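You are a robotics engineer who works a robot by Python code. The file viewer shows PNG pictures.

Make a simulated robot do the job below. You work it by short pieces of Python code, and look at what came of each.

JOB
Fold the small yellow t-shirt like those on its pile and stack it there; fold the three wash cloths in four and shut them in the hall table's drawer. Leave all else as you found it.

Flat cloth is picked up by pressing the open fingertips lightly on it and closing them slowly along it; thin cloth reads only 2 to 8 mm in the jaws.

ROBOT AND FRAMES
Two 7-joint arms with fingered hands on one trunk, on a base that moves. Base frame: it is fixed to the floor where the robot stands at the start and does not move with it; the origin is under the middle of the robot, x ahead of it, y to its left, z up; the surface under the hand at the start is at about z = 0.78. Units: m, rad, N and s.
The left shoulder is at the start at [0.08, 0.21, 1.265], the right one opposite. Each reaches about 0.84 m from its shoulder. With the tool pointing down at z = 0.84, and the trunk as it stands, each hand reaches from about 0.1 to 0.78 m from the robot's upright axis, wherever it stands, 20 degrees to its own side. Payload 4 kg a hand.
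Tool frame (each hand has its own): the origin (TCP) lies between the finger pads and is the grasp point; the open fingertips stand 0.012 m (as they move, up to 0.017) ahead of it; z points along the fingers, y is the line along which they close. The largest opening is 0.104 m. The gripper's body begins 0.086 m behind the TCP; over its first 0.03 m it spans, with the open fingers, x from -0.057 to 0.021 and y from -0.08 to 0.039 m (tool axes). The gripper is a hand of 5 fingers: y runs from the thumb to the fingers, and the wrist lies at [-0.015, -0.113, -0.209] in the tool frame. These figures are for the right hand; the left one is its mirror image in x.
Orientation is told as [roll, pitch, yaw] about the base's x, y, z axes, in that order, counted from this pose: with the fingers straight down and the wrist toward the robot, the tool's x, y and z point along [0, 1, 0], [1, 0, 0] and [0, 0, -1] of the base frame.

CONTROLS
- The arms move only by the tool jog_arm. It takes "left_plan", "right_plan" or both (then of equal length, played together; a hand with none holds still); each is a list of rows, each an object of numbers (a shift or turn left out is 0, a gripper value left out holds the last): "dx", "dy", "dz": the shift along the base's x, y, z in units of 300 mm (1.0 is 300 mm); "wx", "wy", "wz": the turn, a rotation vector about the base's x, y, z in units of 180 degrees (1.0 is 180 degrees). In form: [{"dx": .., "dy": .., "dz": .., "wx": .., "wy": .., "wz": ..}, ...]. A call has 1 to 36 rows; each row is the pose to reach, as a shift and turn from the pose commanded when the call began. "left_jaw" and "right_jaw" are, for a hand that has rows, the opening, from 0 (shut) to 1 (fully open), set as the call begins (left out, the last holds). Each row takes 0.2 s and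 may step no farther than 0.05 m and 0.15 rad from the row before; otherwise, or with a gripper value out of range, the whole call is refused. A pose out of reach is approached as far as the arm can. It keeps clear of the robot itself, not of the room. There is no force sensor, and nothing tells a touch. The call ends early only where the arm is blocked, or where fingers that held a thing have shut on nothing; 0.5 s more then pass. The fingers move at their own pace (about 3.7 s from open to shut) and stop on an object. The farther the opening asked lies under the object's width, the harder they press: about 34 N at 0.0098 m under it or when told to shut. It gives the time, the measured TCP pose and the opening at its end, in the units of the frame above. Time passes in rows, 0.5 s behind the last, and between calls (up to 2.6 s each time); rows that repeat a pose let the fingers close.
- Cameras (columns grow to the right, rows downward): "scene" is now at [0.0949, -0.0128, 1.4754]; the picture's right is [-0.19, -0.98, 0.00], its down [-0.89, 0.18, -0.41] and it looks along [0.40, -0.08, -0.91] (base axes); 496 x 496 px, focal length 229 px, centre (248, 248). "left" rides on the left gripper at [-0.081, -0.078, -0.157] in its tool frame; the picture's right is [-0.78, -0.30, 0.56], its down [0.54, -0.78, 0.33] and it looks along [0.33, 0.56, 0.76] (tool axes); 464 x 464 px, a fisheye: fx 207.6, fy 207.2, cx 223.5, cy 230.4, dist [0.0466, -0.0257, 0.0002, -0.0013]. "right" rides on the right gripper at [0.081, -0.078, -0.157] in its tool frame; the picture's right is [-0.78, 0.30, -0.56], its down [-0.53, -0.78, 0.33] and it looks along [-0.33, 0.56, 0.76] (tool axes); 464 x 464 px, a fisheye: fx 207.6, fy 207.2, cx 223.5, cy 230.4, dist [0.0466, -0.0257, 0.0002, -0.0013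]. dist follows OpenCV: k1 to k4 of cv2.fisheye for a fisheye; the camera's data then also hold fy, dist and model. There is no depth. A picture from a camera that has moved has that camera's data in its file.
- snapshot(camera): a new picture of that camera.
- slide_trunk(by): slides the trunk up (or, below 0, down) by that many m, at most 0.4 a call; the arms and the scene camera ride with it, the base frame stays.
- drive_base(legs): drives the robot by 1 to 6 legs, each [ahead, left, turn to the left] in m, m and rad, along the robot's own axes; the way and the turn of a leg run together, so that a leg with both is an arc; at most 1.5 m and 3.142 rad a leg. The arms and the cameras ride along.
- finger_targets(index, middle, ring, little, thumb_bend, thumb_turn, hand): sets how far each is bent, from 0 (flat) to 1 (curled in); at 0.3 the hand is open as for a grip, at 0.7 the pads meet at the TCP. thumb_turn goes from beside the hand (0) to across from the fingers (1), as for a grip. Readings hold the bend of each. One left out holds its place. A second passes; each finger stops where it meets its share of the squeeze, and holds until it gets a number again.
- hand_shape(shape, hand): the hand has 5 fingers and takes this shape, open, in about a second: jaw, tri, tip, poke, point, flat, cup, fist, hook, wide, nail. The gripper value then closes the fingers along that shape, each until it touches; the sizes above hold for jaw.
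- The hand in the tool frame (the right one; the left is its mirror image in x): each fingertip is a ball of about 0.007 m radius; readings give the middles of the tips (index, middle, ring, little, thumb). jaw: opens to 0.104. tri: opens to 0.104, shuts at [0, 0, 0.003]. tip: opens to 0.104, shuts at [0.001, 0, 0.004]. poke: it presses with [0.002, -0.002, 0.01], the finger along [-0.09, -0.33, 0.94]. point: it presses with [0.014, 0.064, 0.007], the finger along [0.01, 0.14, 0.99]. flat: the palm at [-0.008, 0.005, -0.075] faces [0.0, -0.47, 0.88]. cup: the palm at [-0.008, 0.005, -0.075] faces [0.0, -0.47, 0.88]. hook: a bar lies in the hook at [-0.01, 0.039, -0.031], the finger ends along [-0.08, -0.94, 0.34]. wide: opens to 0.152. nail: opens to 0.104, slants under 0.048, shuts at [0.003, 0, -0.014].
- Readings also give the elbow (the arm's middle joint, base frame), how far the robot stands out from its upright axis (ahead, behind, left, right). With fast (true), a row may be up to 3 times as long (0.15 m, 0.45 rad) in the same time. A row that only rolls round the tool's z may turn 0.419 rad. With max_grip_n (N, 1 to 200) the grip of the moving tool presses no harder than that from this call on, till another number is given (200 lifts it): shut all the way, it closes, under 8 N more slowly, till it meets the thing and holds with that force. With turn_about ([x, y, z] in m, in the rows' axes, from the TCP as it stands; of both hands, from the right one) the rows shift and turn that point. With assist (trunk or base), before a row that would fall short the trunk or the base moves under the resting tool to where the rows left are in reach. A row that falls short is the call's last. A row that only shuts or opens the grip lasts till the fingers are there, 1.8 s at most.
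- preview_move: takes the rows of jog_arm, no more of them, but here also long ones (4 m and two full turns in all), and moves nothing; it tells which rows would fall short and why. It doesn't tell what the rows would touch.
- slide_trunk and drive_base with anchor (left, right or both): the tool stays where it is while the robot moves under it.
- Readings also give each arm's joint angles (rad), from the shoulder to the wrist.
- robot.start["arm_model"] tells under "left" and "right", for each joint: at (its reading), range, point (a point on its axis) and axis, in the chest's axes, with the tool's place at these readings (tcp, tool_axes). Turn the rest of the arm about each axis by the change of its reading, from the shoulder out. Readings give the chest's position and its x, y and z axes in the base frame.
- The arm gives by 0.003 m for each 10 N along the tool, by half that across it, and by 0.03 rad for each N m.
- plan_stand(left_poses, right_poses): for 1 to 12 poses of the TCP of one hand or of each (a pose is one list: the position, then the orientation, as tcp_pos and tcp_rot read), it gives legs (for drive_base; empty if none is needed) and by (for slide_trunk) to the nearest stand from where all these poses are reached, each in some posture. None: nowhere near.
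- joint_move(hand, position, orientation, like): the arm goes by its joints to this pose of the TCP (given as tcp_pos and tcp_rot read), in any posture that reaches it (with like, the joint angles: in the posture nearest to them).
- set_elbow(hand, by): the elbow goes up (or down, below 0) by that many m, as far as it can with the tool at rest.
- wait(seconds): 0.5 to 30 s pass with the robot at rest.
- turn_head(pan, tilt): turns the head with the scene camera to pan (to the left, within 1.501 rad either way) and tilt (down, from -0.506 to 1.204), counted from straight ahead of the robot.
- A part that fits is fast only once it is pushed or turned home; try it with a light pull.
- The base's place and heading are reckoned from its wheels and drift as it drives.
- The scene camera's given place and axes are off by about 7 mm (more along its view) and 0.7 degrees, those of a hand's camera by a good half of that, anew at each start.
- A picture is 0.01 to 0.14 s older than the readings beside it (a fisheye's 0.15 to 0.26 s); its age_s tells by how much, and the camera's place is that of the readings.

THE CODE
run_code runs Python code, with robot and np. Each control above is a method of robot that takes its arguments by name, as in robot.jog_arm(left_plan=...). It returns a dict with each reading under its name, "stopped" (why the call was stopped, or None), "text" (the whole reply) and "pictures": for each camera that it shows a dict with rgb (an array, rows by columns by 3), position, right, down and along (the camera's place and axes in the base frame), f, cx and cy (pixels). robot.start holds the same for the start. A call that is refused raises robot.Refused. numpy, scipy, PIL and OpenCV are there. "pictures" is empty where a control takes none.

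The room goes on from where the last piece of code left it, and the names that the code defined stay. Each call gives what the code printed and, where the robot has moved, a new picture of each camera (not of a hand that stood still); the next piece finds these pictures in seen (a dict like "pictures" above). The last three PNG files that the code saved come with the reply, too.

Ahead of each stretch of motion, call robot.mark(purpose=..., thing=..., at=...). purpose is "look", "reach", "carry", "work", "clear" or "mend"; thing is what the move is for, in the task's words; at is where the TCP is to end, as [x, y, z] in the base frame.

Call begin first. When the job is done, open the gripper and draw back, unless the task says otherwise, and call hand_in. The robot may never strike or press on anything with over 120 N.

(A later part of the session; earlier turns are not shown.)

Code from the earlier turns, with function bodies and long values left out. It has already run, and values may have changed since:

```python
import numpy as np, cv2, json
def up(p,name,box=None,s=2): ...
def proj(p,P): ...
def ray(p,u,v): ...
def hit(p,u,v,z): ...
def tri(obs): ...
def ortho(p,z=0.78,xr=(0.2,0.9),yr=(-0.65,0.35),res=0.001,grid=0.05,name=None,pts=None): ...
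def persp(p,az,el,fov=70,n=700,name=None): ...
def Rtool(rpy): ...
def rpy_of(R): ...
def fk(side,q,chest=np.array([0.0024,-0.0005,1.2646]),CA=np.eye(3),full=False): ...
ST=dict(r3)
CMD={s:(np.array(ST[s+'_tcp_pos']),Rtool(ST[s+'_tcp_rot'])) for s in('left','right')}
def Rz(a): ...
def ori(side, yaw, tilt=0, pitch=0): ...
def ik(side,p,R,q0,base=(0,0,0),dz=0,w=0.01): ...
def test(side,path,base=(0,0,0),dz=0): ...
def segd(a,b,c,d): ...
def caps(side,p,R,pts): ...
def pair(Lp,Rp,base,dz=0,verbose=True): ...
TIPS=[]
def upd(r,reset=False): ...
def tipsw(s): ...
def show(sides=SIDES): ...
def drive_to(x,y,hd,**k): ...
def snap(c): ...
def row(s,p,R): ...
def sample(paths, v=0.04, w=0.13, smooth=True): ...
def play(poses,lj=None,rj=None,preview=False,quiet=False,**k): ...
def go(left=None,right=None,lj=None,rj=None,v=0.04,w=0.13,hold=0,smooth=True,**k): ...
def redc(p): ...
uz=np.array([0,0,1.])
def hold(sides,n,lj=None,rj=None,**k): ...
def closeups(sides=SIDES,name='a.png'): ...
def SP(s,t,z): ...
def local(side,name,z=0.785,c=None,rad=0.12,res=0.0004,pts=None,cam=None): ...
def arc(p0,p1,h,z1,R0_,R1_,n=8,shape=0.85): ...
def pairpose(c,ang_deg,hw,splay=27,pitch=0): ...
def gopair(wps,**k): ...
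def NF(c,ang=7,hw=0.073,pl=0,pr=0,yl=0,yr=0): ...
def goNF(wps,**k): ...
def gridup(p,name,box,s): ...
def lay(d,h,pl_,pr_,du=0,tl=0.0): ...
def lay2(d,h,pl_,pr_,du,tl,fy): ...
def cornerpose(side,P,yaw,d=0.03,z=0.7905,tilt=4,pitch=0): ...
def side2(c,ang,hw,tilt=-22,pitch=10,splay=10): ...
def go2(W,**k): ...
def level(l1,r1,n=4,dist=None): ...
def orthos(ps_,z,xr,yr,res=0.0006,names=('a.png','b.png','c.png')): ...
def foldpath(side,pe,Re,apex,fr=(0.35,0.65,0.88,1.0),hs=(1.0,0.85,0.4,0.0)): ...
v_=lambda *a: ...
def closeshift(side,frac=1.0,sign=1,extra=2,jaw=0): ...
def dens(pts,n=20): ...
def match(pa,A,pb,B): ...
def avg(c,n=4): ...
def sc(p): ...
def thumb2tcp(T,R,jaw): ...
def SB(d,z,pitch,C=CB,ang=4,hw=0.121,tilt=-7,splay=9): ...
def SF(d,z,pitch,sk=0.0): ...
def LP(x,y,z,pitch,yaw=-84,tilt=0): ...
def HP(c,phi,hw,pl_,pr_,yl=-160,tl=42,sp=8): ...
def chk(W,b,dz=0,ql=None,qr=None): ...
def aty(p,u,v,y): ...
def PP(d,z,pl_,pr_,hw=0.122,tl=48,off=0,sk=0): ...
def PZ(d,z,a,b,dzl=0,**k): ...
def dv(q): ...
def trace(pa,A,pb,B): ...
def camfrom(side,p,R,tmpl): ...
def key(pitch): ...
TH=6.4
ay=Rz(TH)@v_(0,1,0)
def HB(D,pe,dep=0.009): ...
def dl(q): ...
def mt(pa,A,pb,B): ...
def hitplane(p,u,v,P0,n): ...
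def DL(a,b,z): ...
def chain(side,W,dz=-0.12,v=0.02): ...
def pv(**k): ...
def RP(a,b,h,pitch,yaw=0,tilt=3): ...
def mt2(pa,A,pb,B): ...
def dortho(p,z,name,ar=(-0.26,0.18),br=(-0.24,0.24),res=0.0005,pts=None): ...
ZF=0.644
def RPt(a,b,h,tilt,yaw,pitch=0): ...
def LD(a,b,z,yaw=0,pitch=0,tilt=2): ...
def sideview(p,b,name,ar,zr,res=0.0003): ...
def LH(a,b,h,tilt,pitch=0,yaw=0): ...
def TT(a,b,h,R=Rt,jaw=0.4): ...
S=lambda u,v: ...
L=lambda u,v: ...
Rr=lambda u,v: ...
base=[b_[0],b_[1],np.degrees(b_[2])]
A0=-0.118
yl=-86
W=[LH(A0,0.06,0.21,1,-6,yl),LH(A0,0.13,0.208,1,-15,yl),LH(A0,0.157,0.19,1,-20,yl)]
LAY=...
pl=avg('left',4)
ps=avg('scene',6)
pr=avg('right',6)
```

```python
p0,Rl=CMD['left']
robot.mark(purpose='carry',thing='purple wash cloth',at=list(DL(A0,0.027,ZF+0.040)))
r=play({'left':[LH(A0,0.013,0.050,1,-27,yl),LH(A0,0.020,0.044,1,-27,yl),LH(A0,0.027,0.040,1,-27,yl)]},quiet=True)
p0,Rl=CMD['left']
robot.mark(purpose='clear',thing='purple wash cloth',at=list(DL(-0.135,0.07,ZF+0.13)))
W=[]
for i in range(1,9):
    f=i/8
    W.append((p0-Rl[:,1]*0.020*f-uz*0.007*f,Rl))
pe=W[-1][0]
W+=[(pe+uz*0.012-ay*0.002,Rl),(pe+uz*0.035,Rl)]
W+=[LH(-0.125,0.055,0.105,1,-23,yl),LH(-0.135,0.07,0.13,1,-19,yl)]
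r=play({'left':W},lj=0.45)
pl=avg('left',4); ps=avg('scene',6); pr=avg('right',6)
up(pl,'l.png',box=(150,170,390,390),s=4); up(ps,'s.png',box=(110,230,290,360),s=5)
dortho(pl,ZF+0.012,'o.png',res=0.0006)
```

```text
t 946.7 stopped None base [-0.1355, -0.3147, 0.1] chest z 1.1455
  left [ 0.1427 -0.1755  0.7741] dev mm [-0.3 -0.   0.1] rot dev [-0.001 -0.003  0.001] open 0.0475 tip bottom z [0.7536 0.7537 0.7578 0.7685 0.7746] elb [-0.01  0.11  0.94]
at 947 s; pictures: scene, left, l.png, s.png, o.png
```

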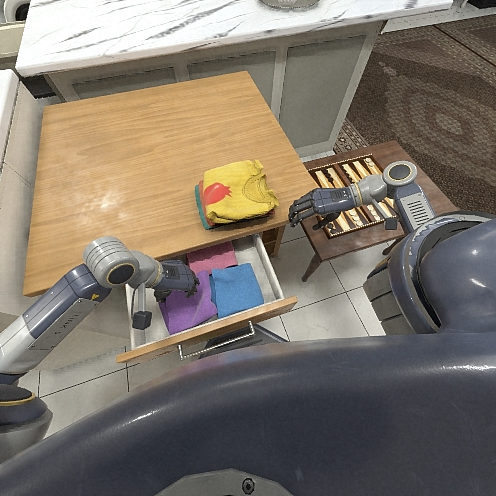

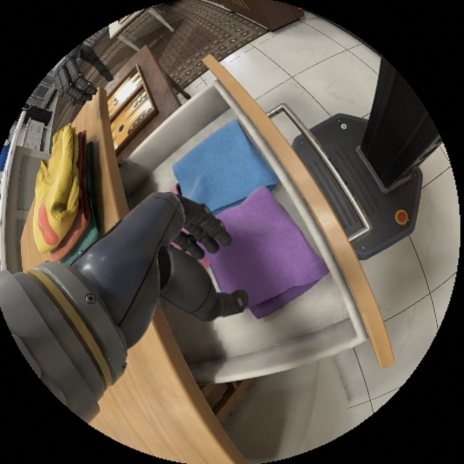

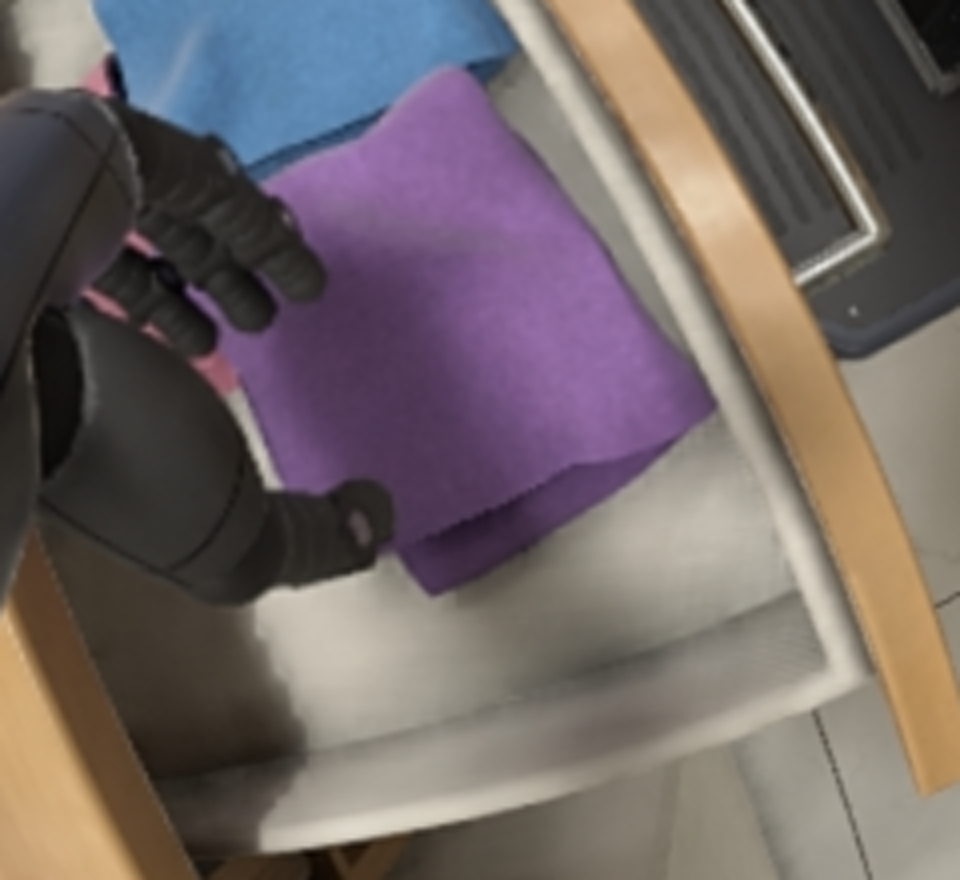

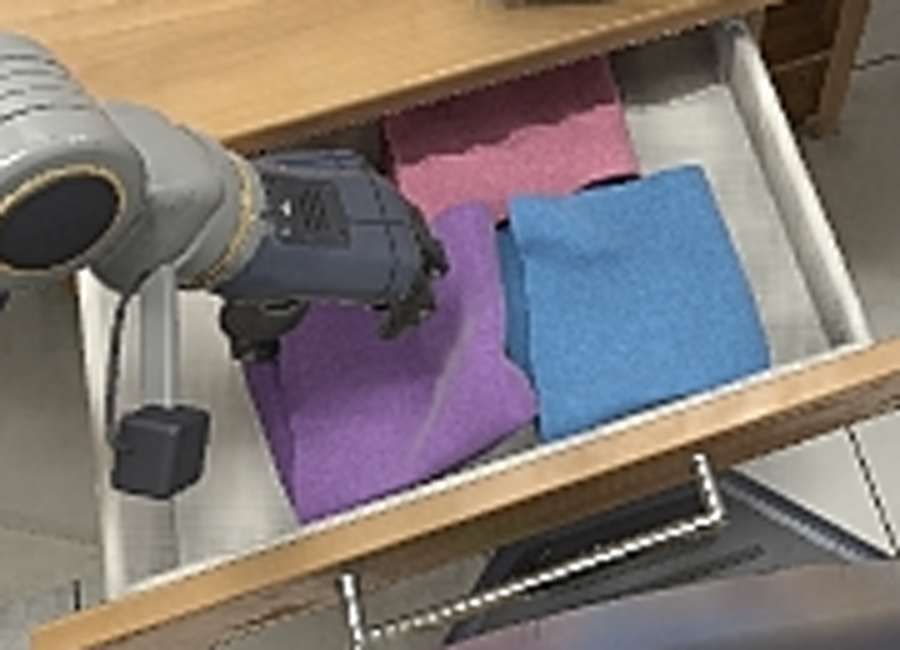

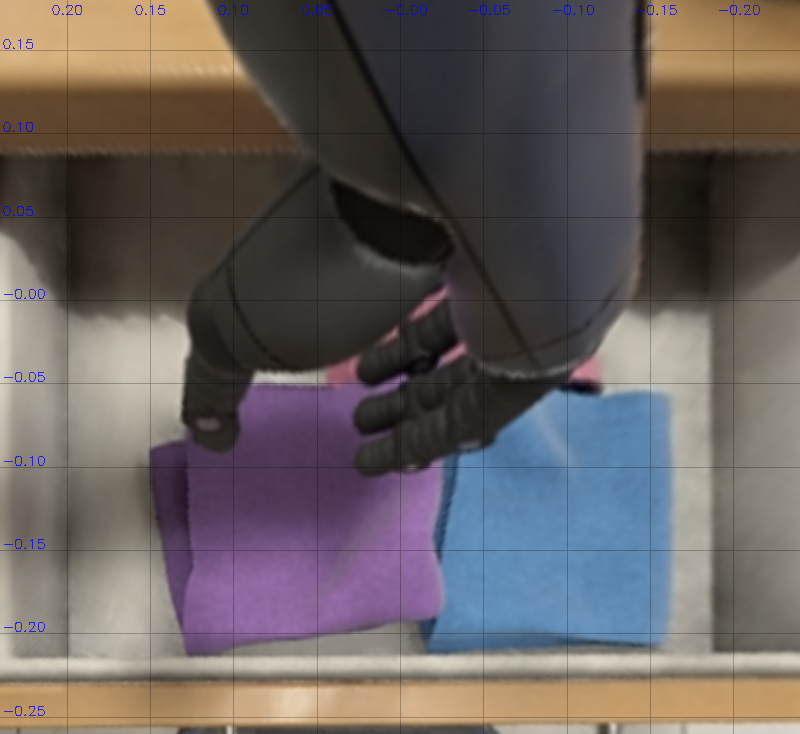

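```python
pr=avg('right',10); pl=avg('left',10); ps=avg('scene',10)
up(pr,'r.png',box=(80,140,220,260),s=7)
im=pl['rgb'][225:330,225:340].astype(float); im=np.clip((im/255)**0.8*290,0,255).astype(np.uint8); up(im,'l.png',s=9)
S=lambda u,v:(110+u/5-0.4,230+v/5-0.4)
L=lambda u,v:(150+u/4-0.375,170+v/4-0.375)
for nm,a_,b_ in [('C2',S(247,365),L(435,597)),('near-left',S(300,522),L(716,410)),('near fold',S(537,408),L(455,65)),('blue fold far',S(700,165),L(90,5))]:
    X,e=tri([(ps,*a_),(pl,*b_)]); print(nm,np.round(dl(X)-[0,0,ZF],3),e)
```

```text
C2 [-0.092  0.15   0.015] [0.0005, 0.0005]
near-left [-0.213  0.112  0.107] [0.0042, 0.0042]
near fold [-0.185 -0.013  0.046] [0.0067, 0.0067]
blue fold far [-0.048 -0.157  0.005] [0.0017, 0.0017]
at 947 s; pictures: r.png, l.png
```

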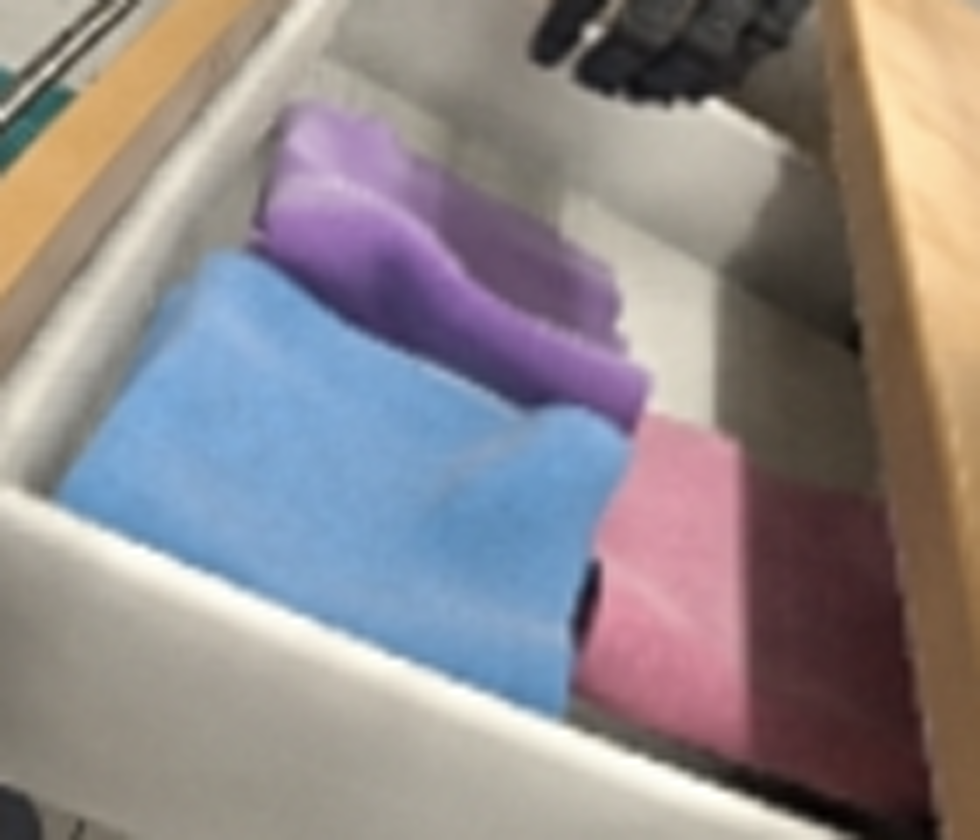

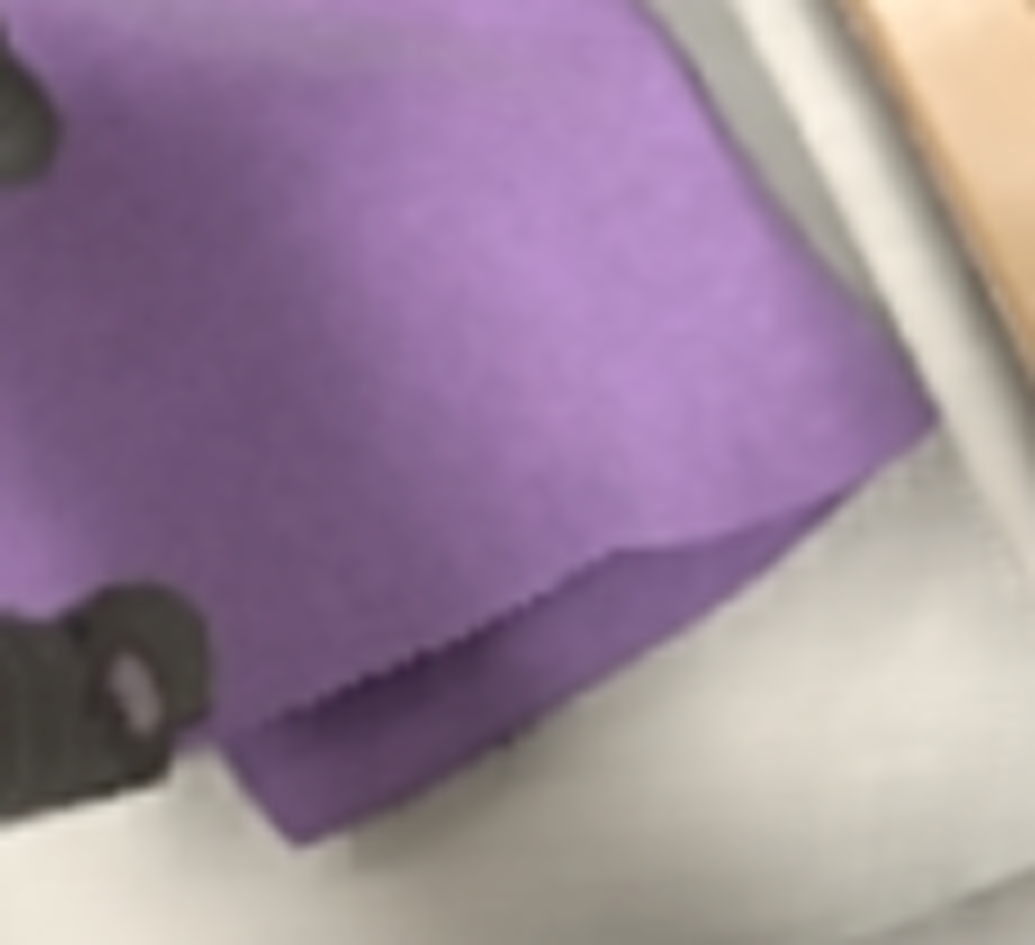

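```python
up(pr,'r.png',box=(140,160,185,210),s=18)
for z in (0.005,0.012):
    print(z,[np.round(dl(hit(pr,80+u/7-0.43,140+v/7-0.43,ZF+z))[:2],3) for u,v in [(610,268),(622,300),(615,330),(626,345),(650,375),(635,432)]])
dortho(pr,ZF+0.008,'o.png',ar=(-0.24,0.0),br=(-0.06,0.22),res=0.0004)
```

```text
0.005 [array([-0.059,  0.128]), array([-0.051,  0.107]), array([-0.052,  0.081]), array([-0.046,  0.074]), array([-0.034,  0.062]), array([-0.038,  0.018])]
0.012 [array([-0.061,  0.114]), array([-0.054,  0.093]), array([-0.055,  0.068]), array([-0.049,  0.061]), array([-0.037,  0.049]), array([-0.041,  0.007])]
at 947 s; pictures: r.png, o.png
```

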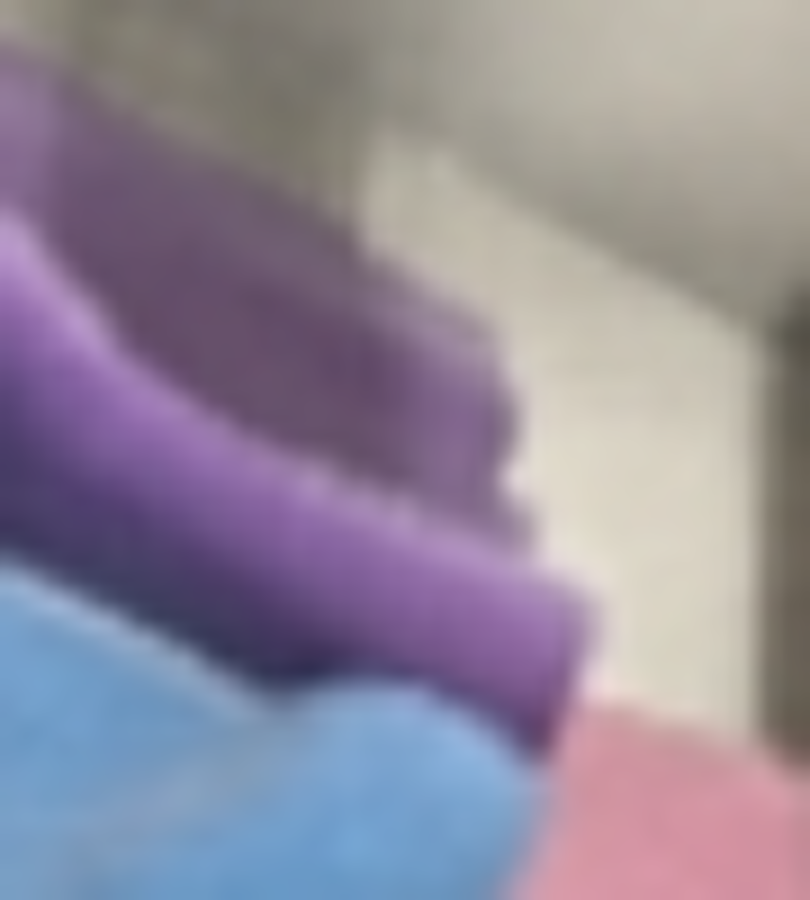

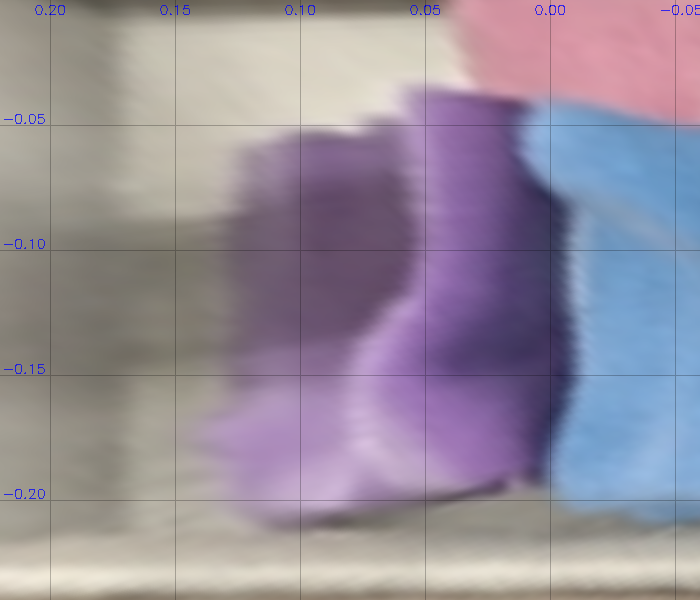

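```python
print('counter', [np.round(hit(ps,u,v,0.875),3) for u,v in [(22,295),(28,200),(32,110),(0,305)]])
q=np.array(ST['left_joint angles']); print(q)
for W in [LD(-0.075,0.275,0.745,-86,3,1),LD(-0.035,0.20,0.812,-86,20,1),LD(-0.075,0.27,0.75,-70,10,1),LD(0.03,0.2,0.812,-75,28,1)]:
    q2,e,a,pts=ik('left',*W,q,base,-0.12); c=camfrom('left',*W,pl)
    print(q2.round(2),round(e,3),np.round(pts[3],2),np.round(dl(np.array(c['position'])),3),np.round(proj(c,DL(-0.05,0.11,ZF))),np.round(proj(c,DL(-0.2,0.13,ZF))))
```

```text
counter [array([0.185, 0.124, 0.875]), array([0.455, 0.169, 0.875]), array([0.862, 0.242, 0.875]), array([0.172, 0.164, 0.875])]
[ 1.082  0.796 -1.845  2.1   -2.251  1.463  2.709]
[ 1.61  0.77 -1.5   1.52 -1.67  1.6   1.54] 0.0 [-0.13  0.11  0.93] [-0.164  0.356  0.898] [228. 204.] [306. 163.]
[ 1.4   0.71 -1.27  1.5  -1.46  1.66  1.66] 0.0 [-0.08  0.09  0.91] [-0.126  0.322  0.932] [293. 268.] [376. 232.]
[ 1.8   0.66 -1.51  1.58 -1.66  1.53  1.65] 0.0 [-0.16  0.07  0.91] [-0.189  0.34   0.891] [258. 204.] [346. 182.]
[ 1.26  0.69 -1.13  1.31 -1.39  1.51  1.65] 0.0 [-0.06  0.09  0.91] [-0.087  0.318  0.913] [346. 266.] [438. 237.]
at 947 s; pictures: none, as the robot has not moved
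```

```python
W=[LD(-0.105,0.18,0.775,-83,-3,1),LD(-0.088,0.265,0.76,-80,13,1)]
pv(left=W)
robot.mark(purpose='look',thing='purple wash cloth',at=list(W[-1][0]))
r=go(left=W)
pl2=avg('left',10); ps=avg('scene',10)
c=proj(pl2,DL(-0.12,0.08,ZF)).astype(int); print(c)
up(pl2,'l.png',box=(c[0]-75,c[1]-70,c[0]+75,c[1]+65),s=7)
up(ps,'s.png',box=(150,255,235,345),s=10)
dortho(ps,ZF+0.01,'o.png',ar=(-0.24,0.04),br=(-0.2,0.22),res=0.0005)
```

```text
6 every row is in reach
t 948.4 stopped None base [-0.1354, -0.3147, 0.1] chest z 1.1452
  left [0.168  0.0241 0.7599] dev mm [-0.   0.6 -0.1] rot dev [-0.008 -0.008  0.007] open 0.0475 tip bottom z [0.7558 0.7567 0.7613 0.7733 0.7425] elb [-0.16  0.12  0.96]
[277 195]
at 948 s; pictures: scene, left, l.png, s.png, o.png
```

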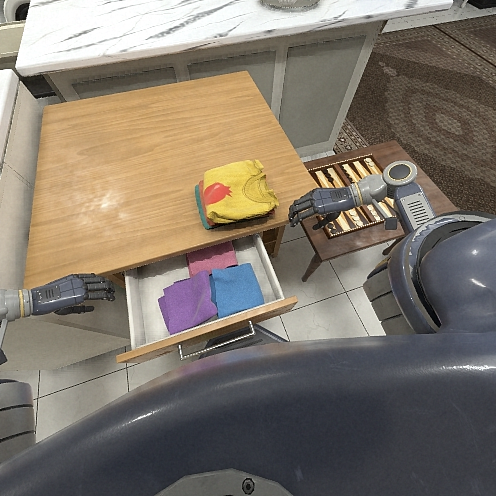

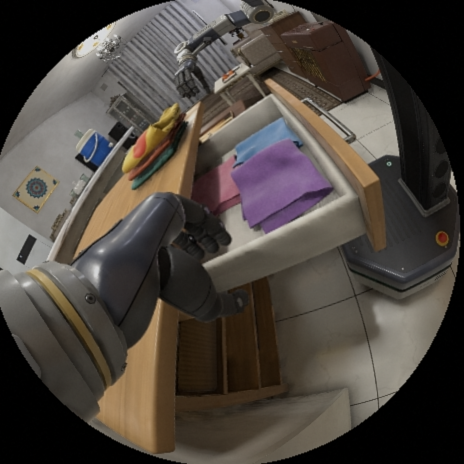

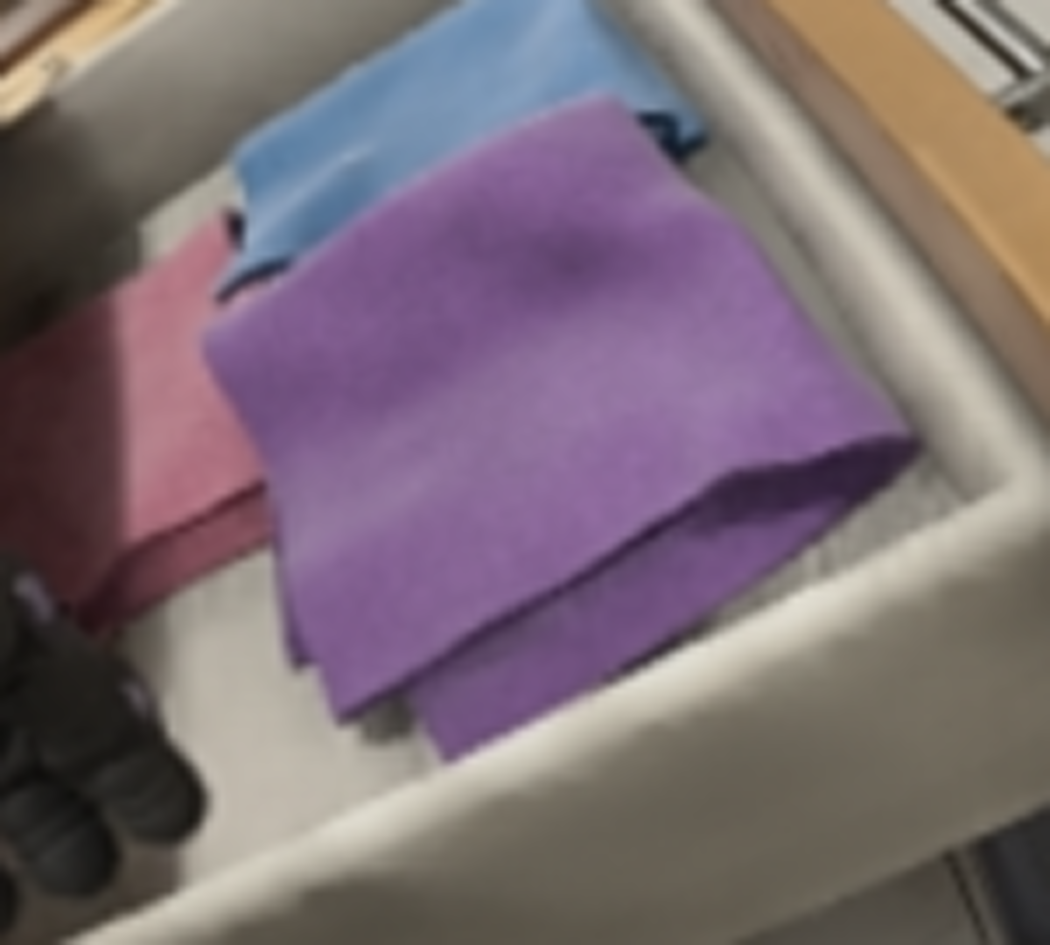

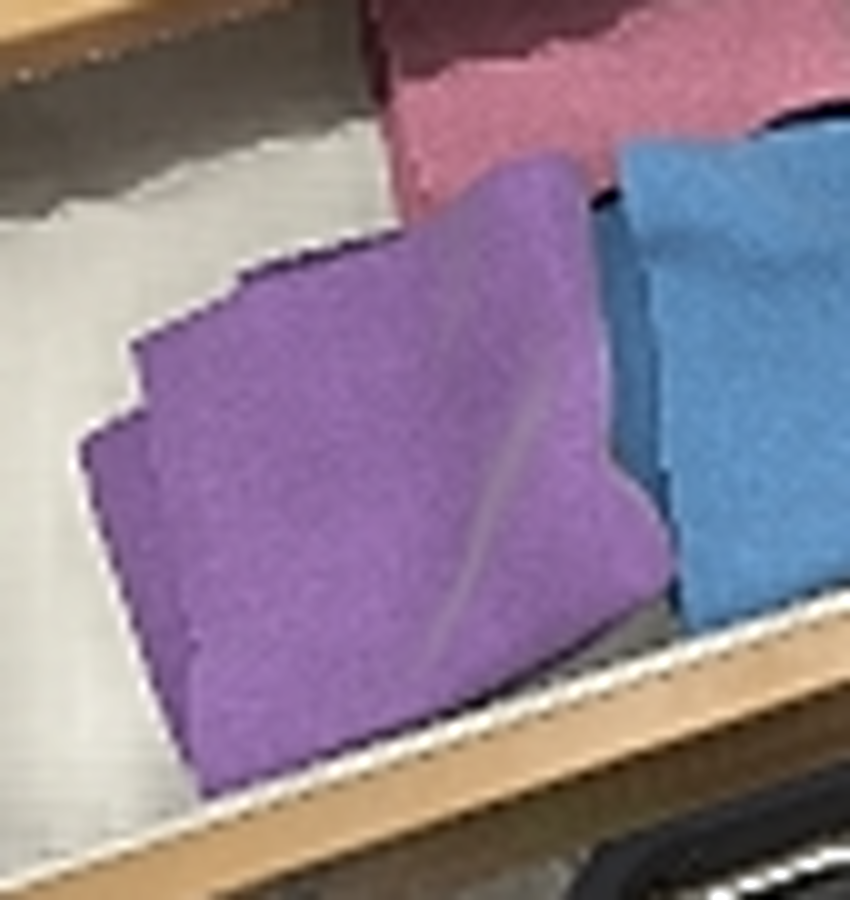

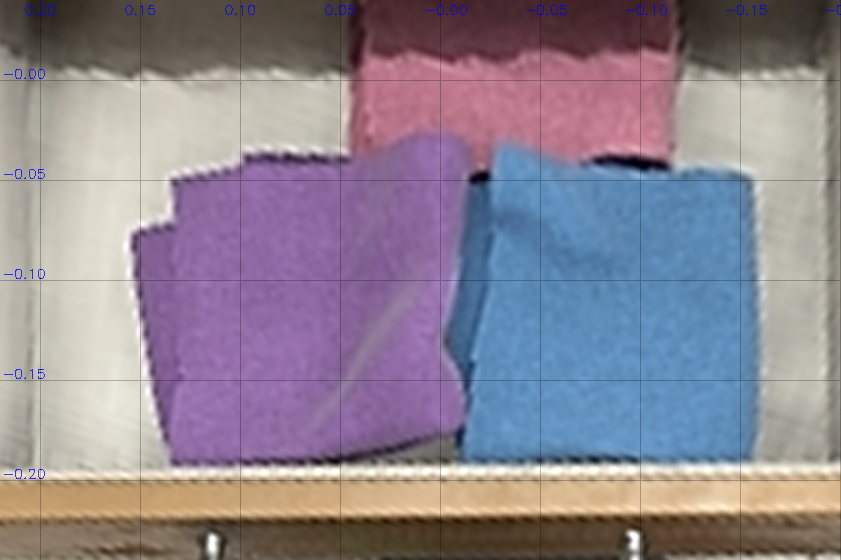

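```python
c=proj(pl2,DL(-0.12,0.08,ZF)).astype(int); x0,y0=c[0]-75,c[1]-70
M=lambda u,v:(x0+u/7-0.43,y0+v/7-0.43)
L9=lambda u,v:(225+u/9-0.44,225+v/9-0.44)
S10=lambda u,v:(150+u/10-0.45,255+v/10-0.45)
for nm,obs in [('C2 ll',[(pl2,*M(449,763)),(pl,*L9(300,850))]),('C2 ls',[(pl2,*M(449,763)),(ps,*S10(78,440))]),('C1',[(pl2,*M(340,724)),(ps,*S10(130,343))]),('C4',[(pl2,*M(294,668)),(ps,*S10(237,271))]),
               ('kink',[(pl2,*M(735,472)),(pl,*L9(615,550))]),('near end',[(pl2,*M(920,440)),(pl,*L9(940,415))]),('fold far',[(pl2,*M(203,345)),(ps,*S10(535,152))]),('fold near',[(pl2,*M(615,95)),(ps,*S10(672,575))])]:
    X,e=tri(obs); print(nm,np.round(dl(X)-[0,0,ZF],3),e)
print('L1 edge'); mt2(pl2,[M(440,660),M(520,610),M(600,560),M(680,508)],pl,[L9(200,748),L9(300,710),L9(400,668),L9(500,615),L9(615,550),L9(720,540)])
print('L2 edge', [np.round(dl(hit(pl,*L9(u,v),ZF+0.005))[:2],3) for u,v in [(300,850),(400,805),(500,745),(650,655),(780,555)]])
print('L2 edge', [np.round(dl(hit(pl2,*M(u,v),ZF+0.005))[:2],3) for u,v in [(449,763),(680,640),(760,580),(850,510)]])
print('C4 floor',np.round(dl(hit(pl2,*M(294,668),ZF+0.002)),3),'pink corner',np.round(dl(hit(pl2,*M(270,535),ZF+0.002)),3))
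```

```text
C2 ll [-0.086  0.153  0.005] [0.0009, 0.0009]
C2 ls [-0.08   0.154  0.008] [0.0052, 0.0052]
C1 [-0.056  0.133  0.014] [0.0051, 0.0051]
C4 [-0.04   0.098  0.005] [0.0054, 0.0054]
kink [-0.167  0.124  0.019] [0.0056, 0.0056]
near end [-0.213  0.128  0.004] [0.0005, 0.0005]
fold far [-0.045 -0.005  0.044] [0.0045, 0.0045]
fold near [-0.185 -0.012  0.038] [0.0063, 0.0063]
L1 edge
(np.float64(264.4271428571428), np.float64(218.85571428571427)) [252.  305.7] [-0.09   0.128  0.656] [0.0001, 0.0001]
(np.float64(275.85571428571427), np.float64(211.71285714285713)) [264.9 300.5] [-0.113  0.128  0.658] [0.0001, 0.0001]
(np.float64(287.2842857142857), np.float64(204.57)) [277.8 294.1] [-0.135  0.126  0.659] [0.0001, 0.0001]
(np.float64(298.7128571428571), np.float64(197.14142857142855)) [290.9 286.8] [-0.157  0.124  0.66 ] [0.0001, 0.0001]
len 0.067
L2 edge [array([-0.087,  0.152]), array([-0.107,  0.151]), array([-0.127,  0.148]), array([-0.156,  0.143]), array([-0.182,  0.137])]
L2 edge [array([-0.085,  0.153]), array([-0.145,  0.15 ]), array([-0.166,  0.145]), array([-0.191,  0.138])]
C4 floor [-0.044  0.096  0.646] pink corner [-0.041  0.041  0.646]
at 948 s; pictures: none, as the robot has not moved
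```

```python
T=[(o,t) for s,sh,o,t in TIPS if s=='left' and sh=='jaw']
for o0 in (0.05,0.06,0.07,0.08,0.09,0.1):
    o,t=min(T,key=lambda x:abs(x[0]-o0)); print(o,t[[0,1,4]].round(4).tolist())
YE=-76
def TF(ta,tb,th,fh,j,yaw=YE,tilt=1):
    # thumb tip at (ta,tb) with its bottom th over the floor; fingers' bottoms fh over the floor
    gap=0.015+0.104*j
    pitch=np.degrees(np.arcsin((fh-th+0.002)/gap))
    R=ori('left',TH+yaw,tilt,pitch)
    return (thumb2tcp(DL(ta,tb,ZF+th+0.007),R,j),R)
E0=TF(-0.105,0.139,0.002,0.012,1.0)
W=[LD(-0.092,0.18,0.765,-78,9,1),(E0[0]+0.075*uz+0.015*ay,E0[1]),(E0[0]+0.045*uz,E0[1]),(E0[0]+0.028*uz,E0[1])]
pv(left=W+[E0])
robot.mark(purpose='mend',thing='purple wash cloth',at=list(E0[0]))
r=go(left=W,lj=1.0,v=0.022)
print([np.round(dl(t)-[0,0,ZF+0.007],3) for t in tipsw('left')])
pl=avg('left',6); dortho(pl,ZF+0.008,'o.png',ar=(-0.24,0.0),br=(-0.06,0.22),res=0.0004,pts=tipsw('left')); up(pl,'l.png',box=(130,170,400,440),s=3)
```

```text
0.0499 [[-0.0064, 0.0317, 0.0046], [0.0106, 0.0321, 0.0046], [-0.0005, -0.0325, 0.0034]]
0.06 [[-0.0067, 0.0377, 0.0036], [0.0114, 0.0385, 0.0042], [0.0004, -0.0386, 0.0024]]
0.0744 [[-0.0058, 0.0451, 0.0041], [0.0105, 0.0451, 0.005], [0.0001, -0.0466, 0.0025]]
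0.0797 [[-0.0067, 0.0457, 0.0042], [0.0105, 0.0471, 0.0041], [0.001, -0.0467, 0.0032]]
0.0972 [[-0.0064, 0.0603, 0.0022], [0.0109, 0.0632, 0.0036], [-0.0099, -0.0505, 0.0043]]
0.0972 [[-0.0064, 0.0603, 0.0022], [0.0109, 0.0632, 0.0036], [-0.0099, -0.0505, 0.0043]]
8 every row is in reach
t 950.9 stopped None base [-0.1354, -0.3147, 0.1] chest z 1.1456
  left [ 0.1858 -0.1594  0.6885] dev mm [ 0.  -0.  -0.5] rot dev [-0.004  0.     0.001] open 0.0965 tip bottom z [0.6845 0.6833 0.6881 0.7075 0.6733] elb [-0.12  0.1   0.92]
[array([-0.082,  0.023,  0.04 ]), array([-0.065,  0.027,  0.039]), array([-0.049,  0.03 ,  0.044]), array([-0.037,  0.038,  0.064]), array([-0.105,  0.14 ,  0.029])]
at 952 s; pictures: scene, left, o.png, l.png
```

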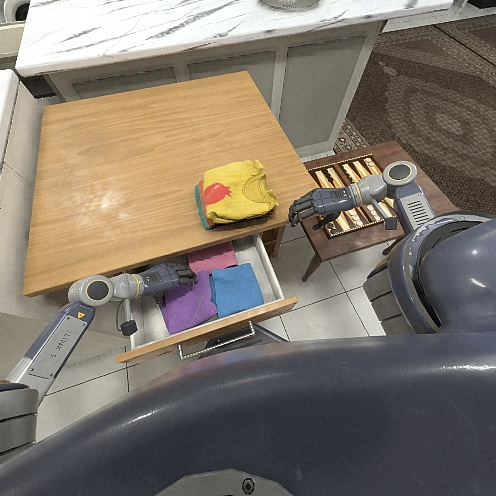

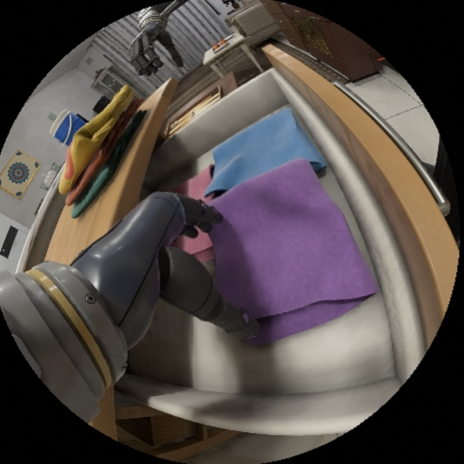

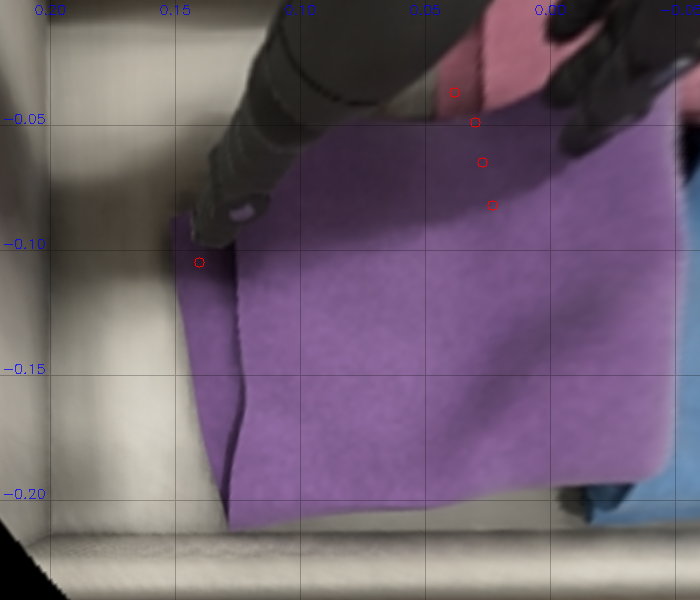

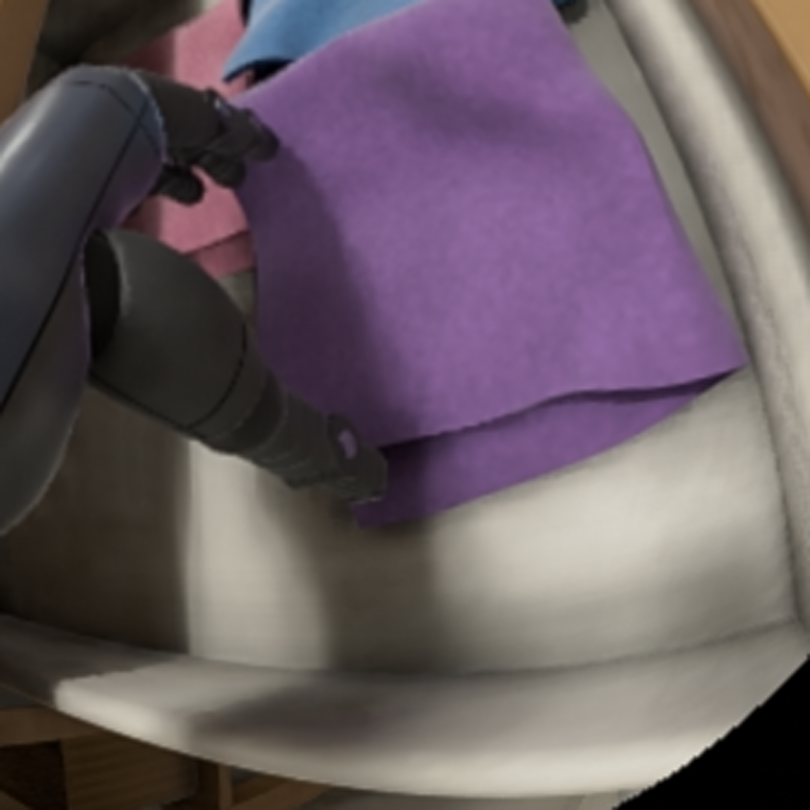

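```python
YE=-79
dirv=np.array([np.cos(np.radians(YE)),np.sin(np.radians(YE))]); T0=np.array([-0.112,0.139])
robot.mark(purpose='mend',thing='purple wash cloth',at=list(TF(*(T0+dirv*0.027),0.002,0.012,0.74,YE)[0]))
r=play({'left':[TF(*T0,th,fh,1.0,YE) for th,fh in [(0.018,0.028),(0.009,0.019),(0.004,0.014),(0.0015,0.012)]]})
print([np.round(dl(t)-[0,0,ZF+0.007],4) for t in tipsw('left')])
P=[TF(*(T0+dirv*0.027*i/5),0.0015,0.012,1-0.26*i/5,YE) for i in range(1,6)]
r=play({'left':P},lj=0.74)
print([np.round(dl(t)-[0,0,ZF+0.007],4) for t in tipsw('left')])
pl=avg('left',6); dortho(pl,ZF+0.008,'o.png',ar=(-0.24,0.0),br=(-0.06,0.22),res=0.0004,pts=tipsw('left')); up(pl,'l.png',box=(130,140,400,410),s=3)
ps=avg('scene',6); up(ps,'s.png',box=(150,255,235,345),s=10)
```

```text
t 953.7 stopped None base [-0.1354, -0.3147, 0.1] chest z 1.1456
  left [ 0.1756 -0.1617  0.6617] dev mm [-0.2 -0.6  0.9] rot dev [-0.001  0.001  0.002] open 0.0965 tip bottom z [0.6593 0.6565 0.6613 0.6808 0.6465] elb [-0.12  0.1   0.92]
[array([-0.096,  0.021,  0.015]), array([-0.078,  0.024,  0.013]), array([-0.062,  0.027,  0.017]), array([-0.049,  0.035,  0.037]), array([-0.113,  0.139,  0.002])]
t 955.2 stopped None base [-0.1354, -0.3147, 0.1] chest z 1.1455
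  left [ 0.1798 -0.1752  0.6621] dev mm [-0.  -1.4  1.3] rot dev [-0.003 -0.002  0.001] open 0.0367 tip bottom z [0.6554 0.6558 0.6593 0.6713 0.6521] elb [-0.12  0.09  0.91]
[array([-0.1  ,  0.042,  0.011]), array([-0.083,  0.043,  0.012]), array([-0.067,  0.048,  0.015]), array([-0.054,  0.051,  0.027]), array([-0.103,  0.082,  0.008])]
at 955 s; pictures: scene, left, o.png, l.png, s.png
```

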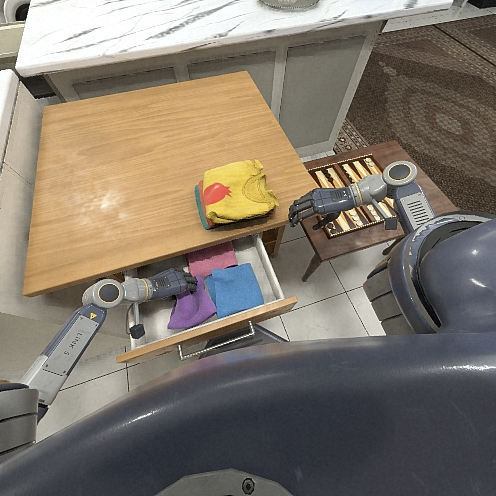

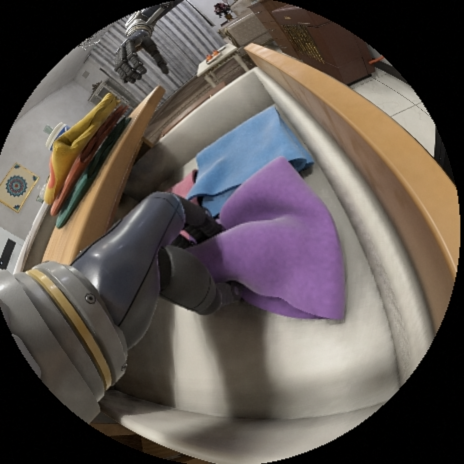

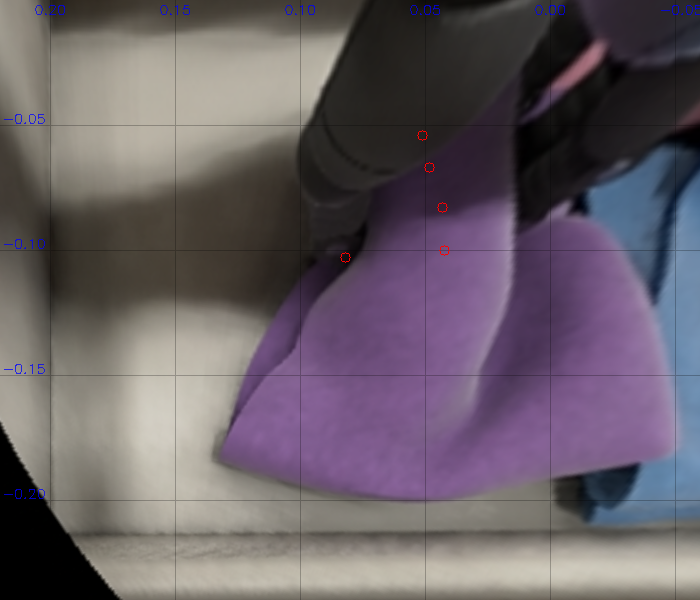

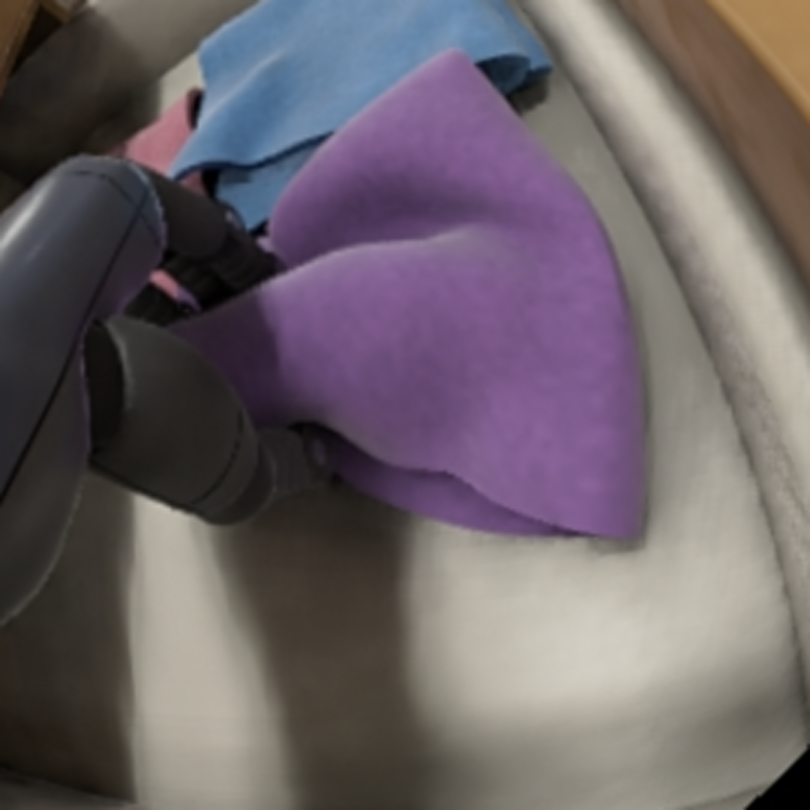

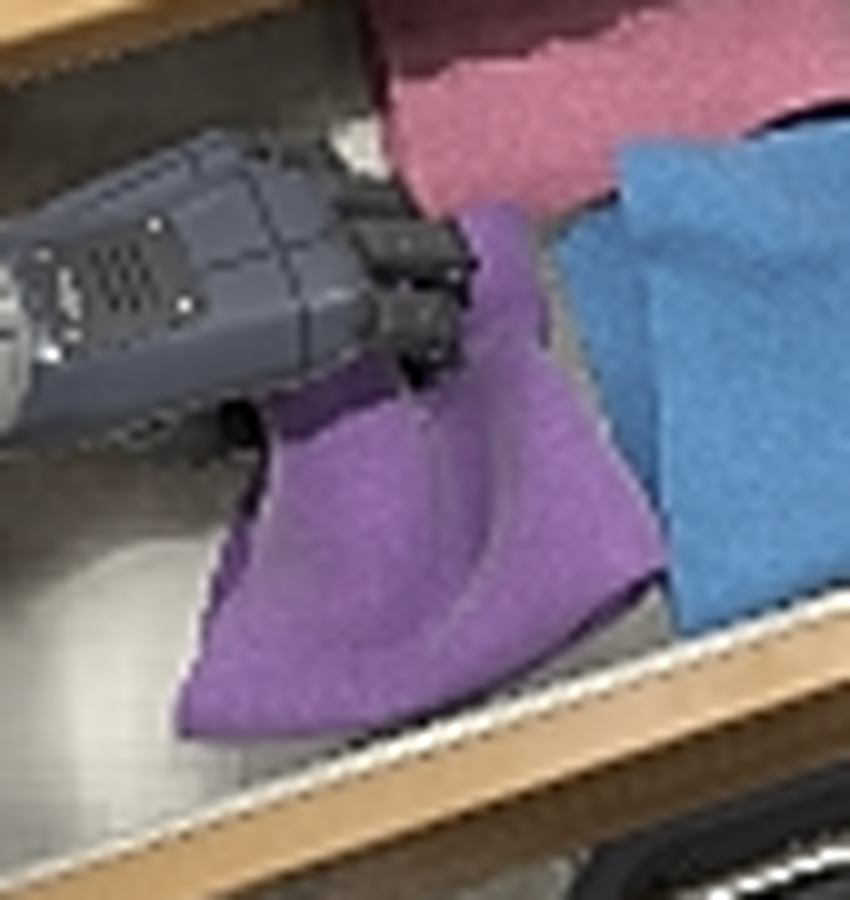

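```python
print(r['text'])
rr=robot.snapshot(camera='left'); print({k:v for k,v in rr.items() if k in('left_opening','left_fingertips','left_bend','clock')}); print(rr['text'][:300])
pl=avg('left',8); im=pl['rgb'][190:340,170:360].astype(float); im=np.clip((im/255)**0.7*300,0,255).astype(np.uint8); up(im,'l.png',s=5)
pr=avg('right',8); up(pr,'r.png',box=(80,120,220,240),s=7)
```

```text
clock: 955.2
left_tcp_pos: [0.1798, -0.1752, 0.6621]
left_tcp_rot: [0.019, -0.14, -1.269]
left_opening: 0.0367
left_shape: jaw
left_bend: [0.59, 0.56, 0.58, 0.58, 0.59, 1.0]
left_fingertips: [[-0.0062, 0.0229, 0.0028], [0.0104, 0.0254, 0.0031], [0.0273, 0.0239, -0.0004], [0.0415, 0.0252, -0.012], [-0.0011, -0.0167, 0.0007]]
left_joint angles: [1.597, 0.653, -2.15, 1.667, -1.834, 0.88, 1.908]
left_elbow: [-0.119, 0.09, 0.914]
right_tcp_pos: [0.2609, -0.5552, 0.8182]
right_tcp_rot: [0.003, -0.438, 1.456]
right_opening: 0.0629
right_shape: jaw
right_bend: [0.46, 0.45, 0.46, 0.45, 0.46, 1.0]
right_fingertips: [[0.0057, 0.0391, 0.0033], [-0.011, 0.0383, 0.0037], [-0.0284, 0.0396, -0.0005], [-0.0433, 0.0422, -0.0125], [-0.0001, -0.0401, 0.003]]
right_joint angles: [1.616, 0.812, -1.447, 1.484, 1.888, -1.571, -1.534]
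right_elbow: [-0.046, -0.732, 0.938]
left joints allow a turn about the tool's z of: [4.363, -0.524]
trunk travel left (down, up): [-0.521, 0.319]
robot x, y, heading: [-0.1354, -0.3147, 0.1]
stands out: [0.43, 0.27, 0.48, 0.52]
chest position: [-0.1363, -0.3147, 1.1455]
chest axes: [[0.9952, 0.0978, -0.0012], [-0.0978, 0.9952, 0.0006], [0.0013, -0.0005, 1.0]]
head pan, tilt: [-0.298, 1.101]
{}
taken
at 955 s; pictures: l.png, r.png
```

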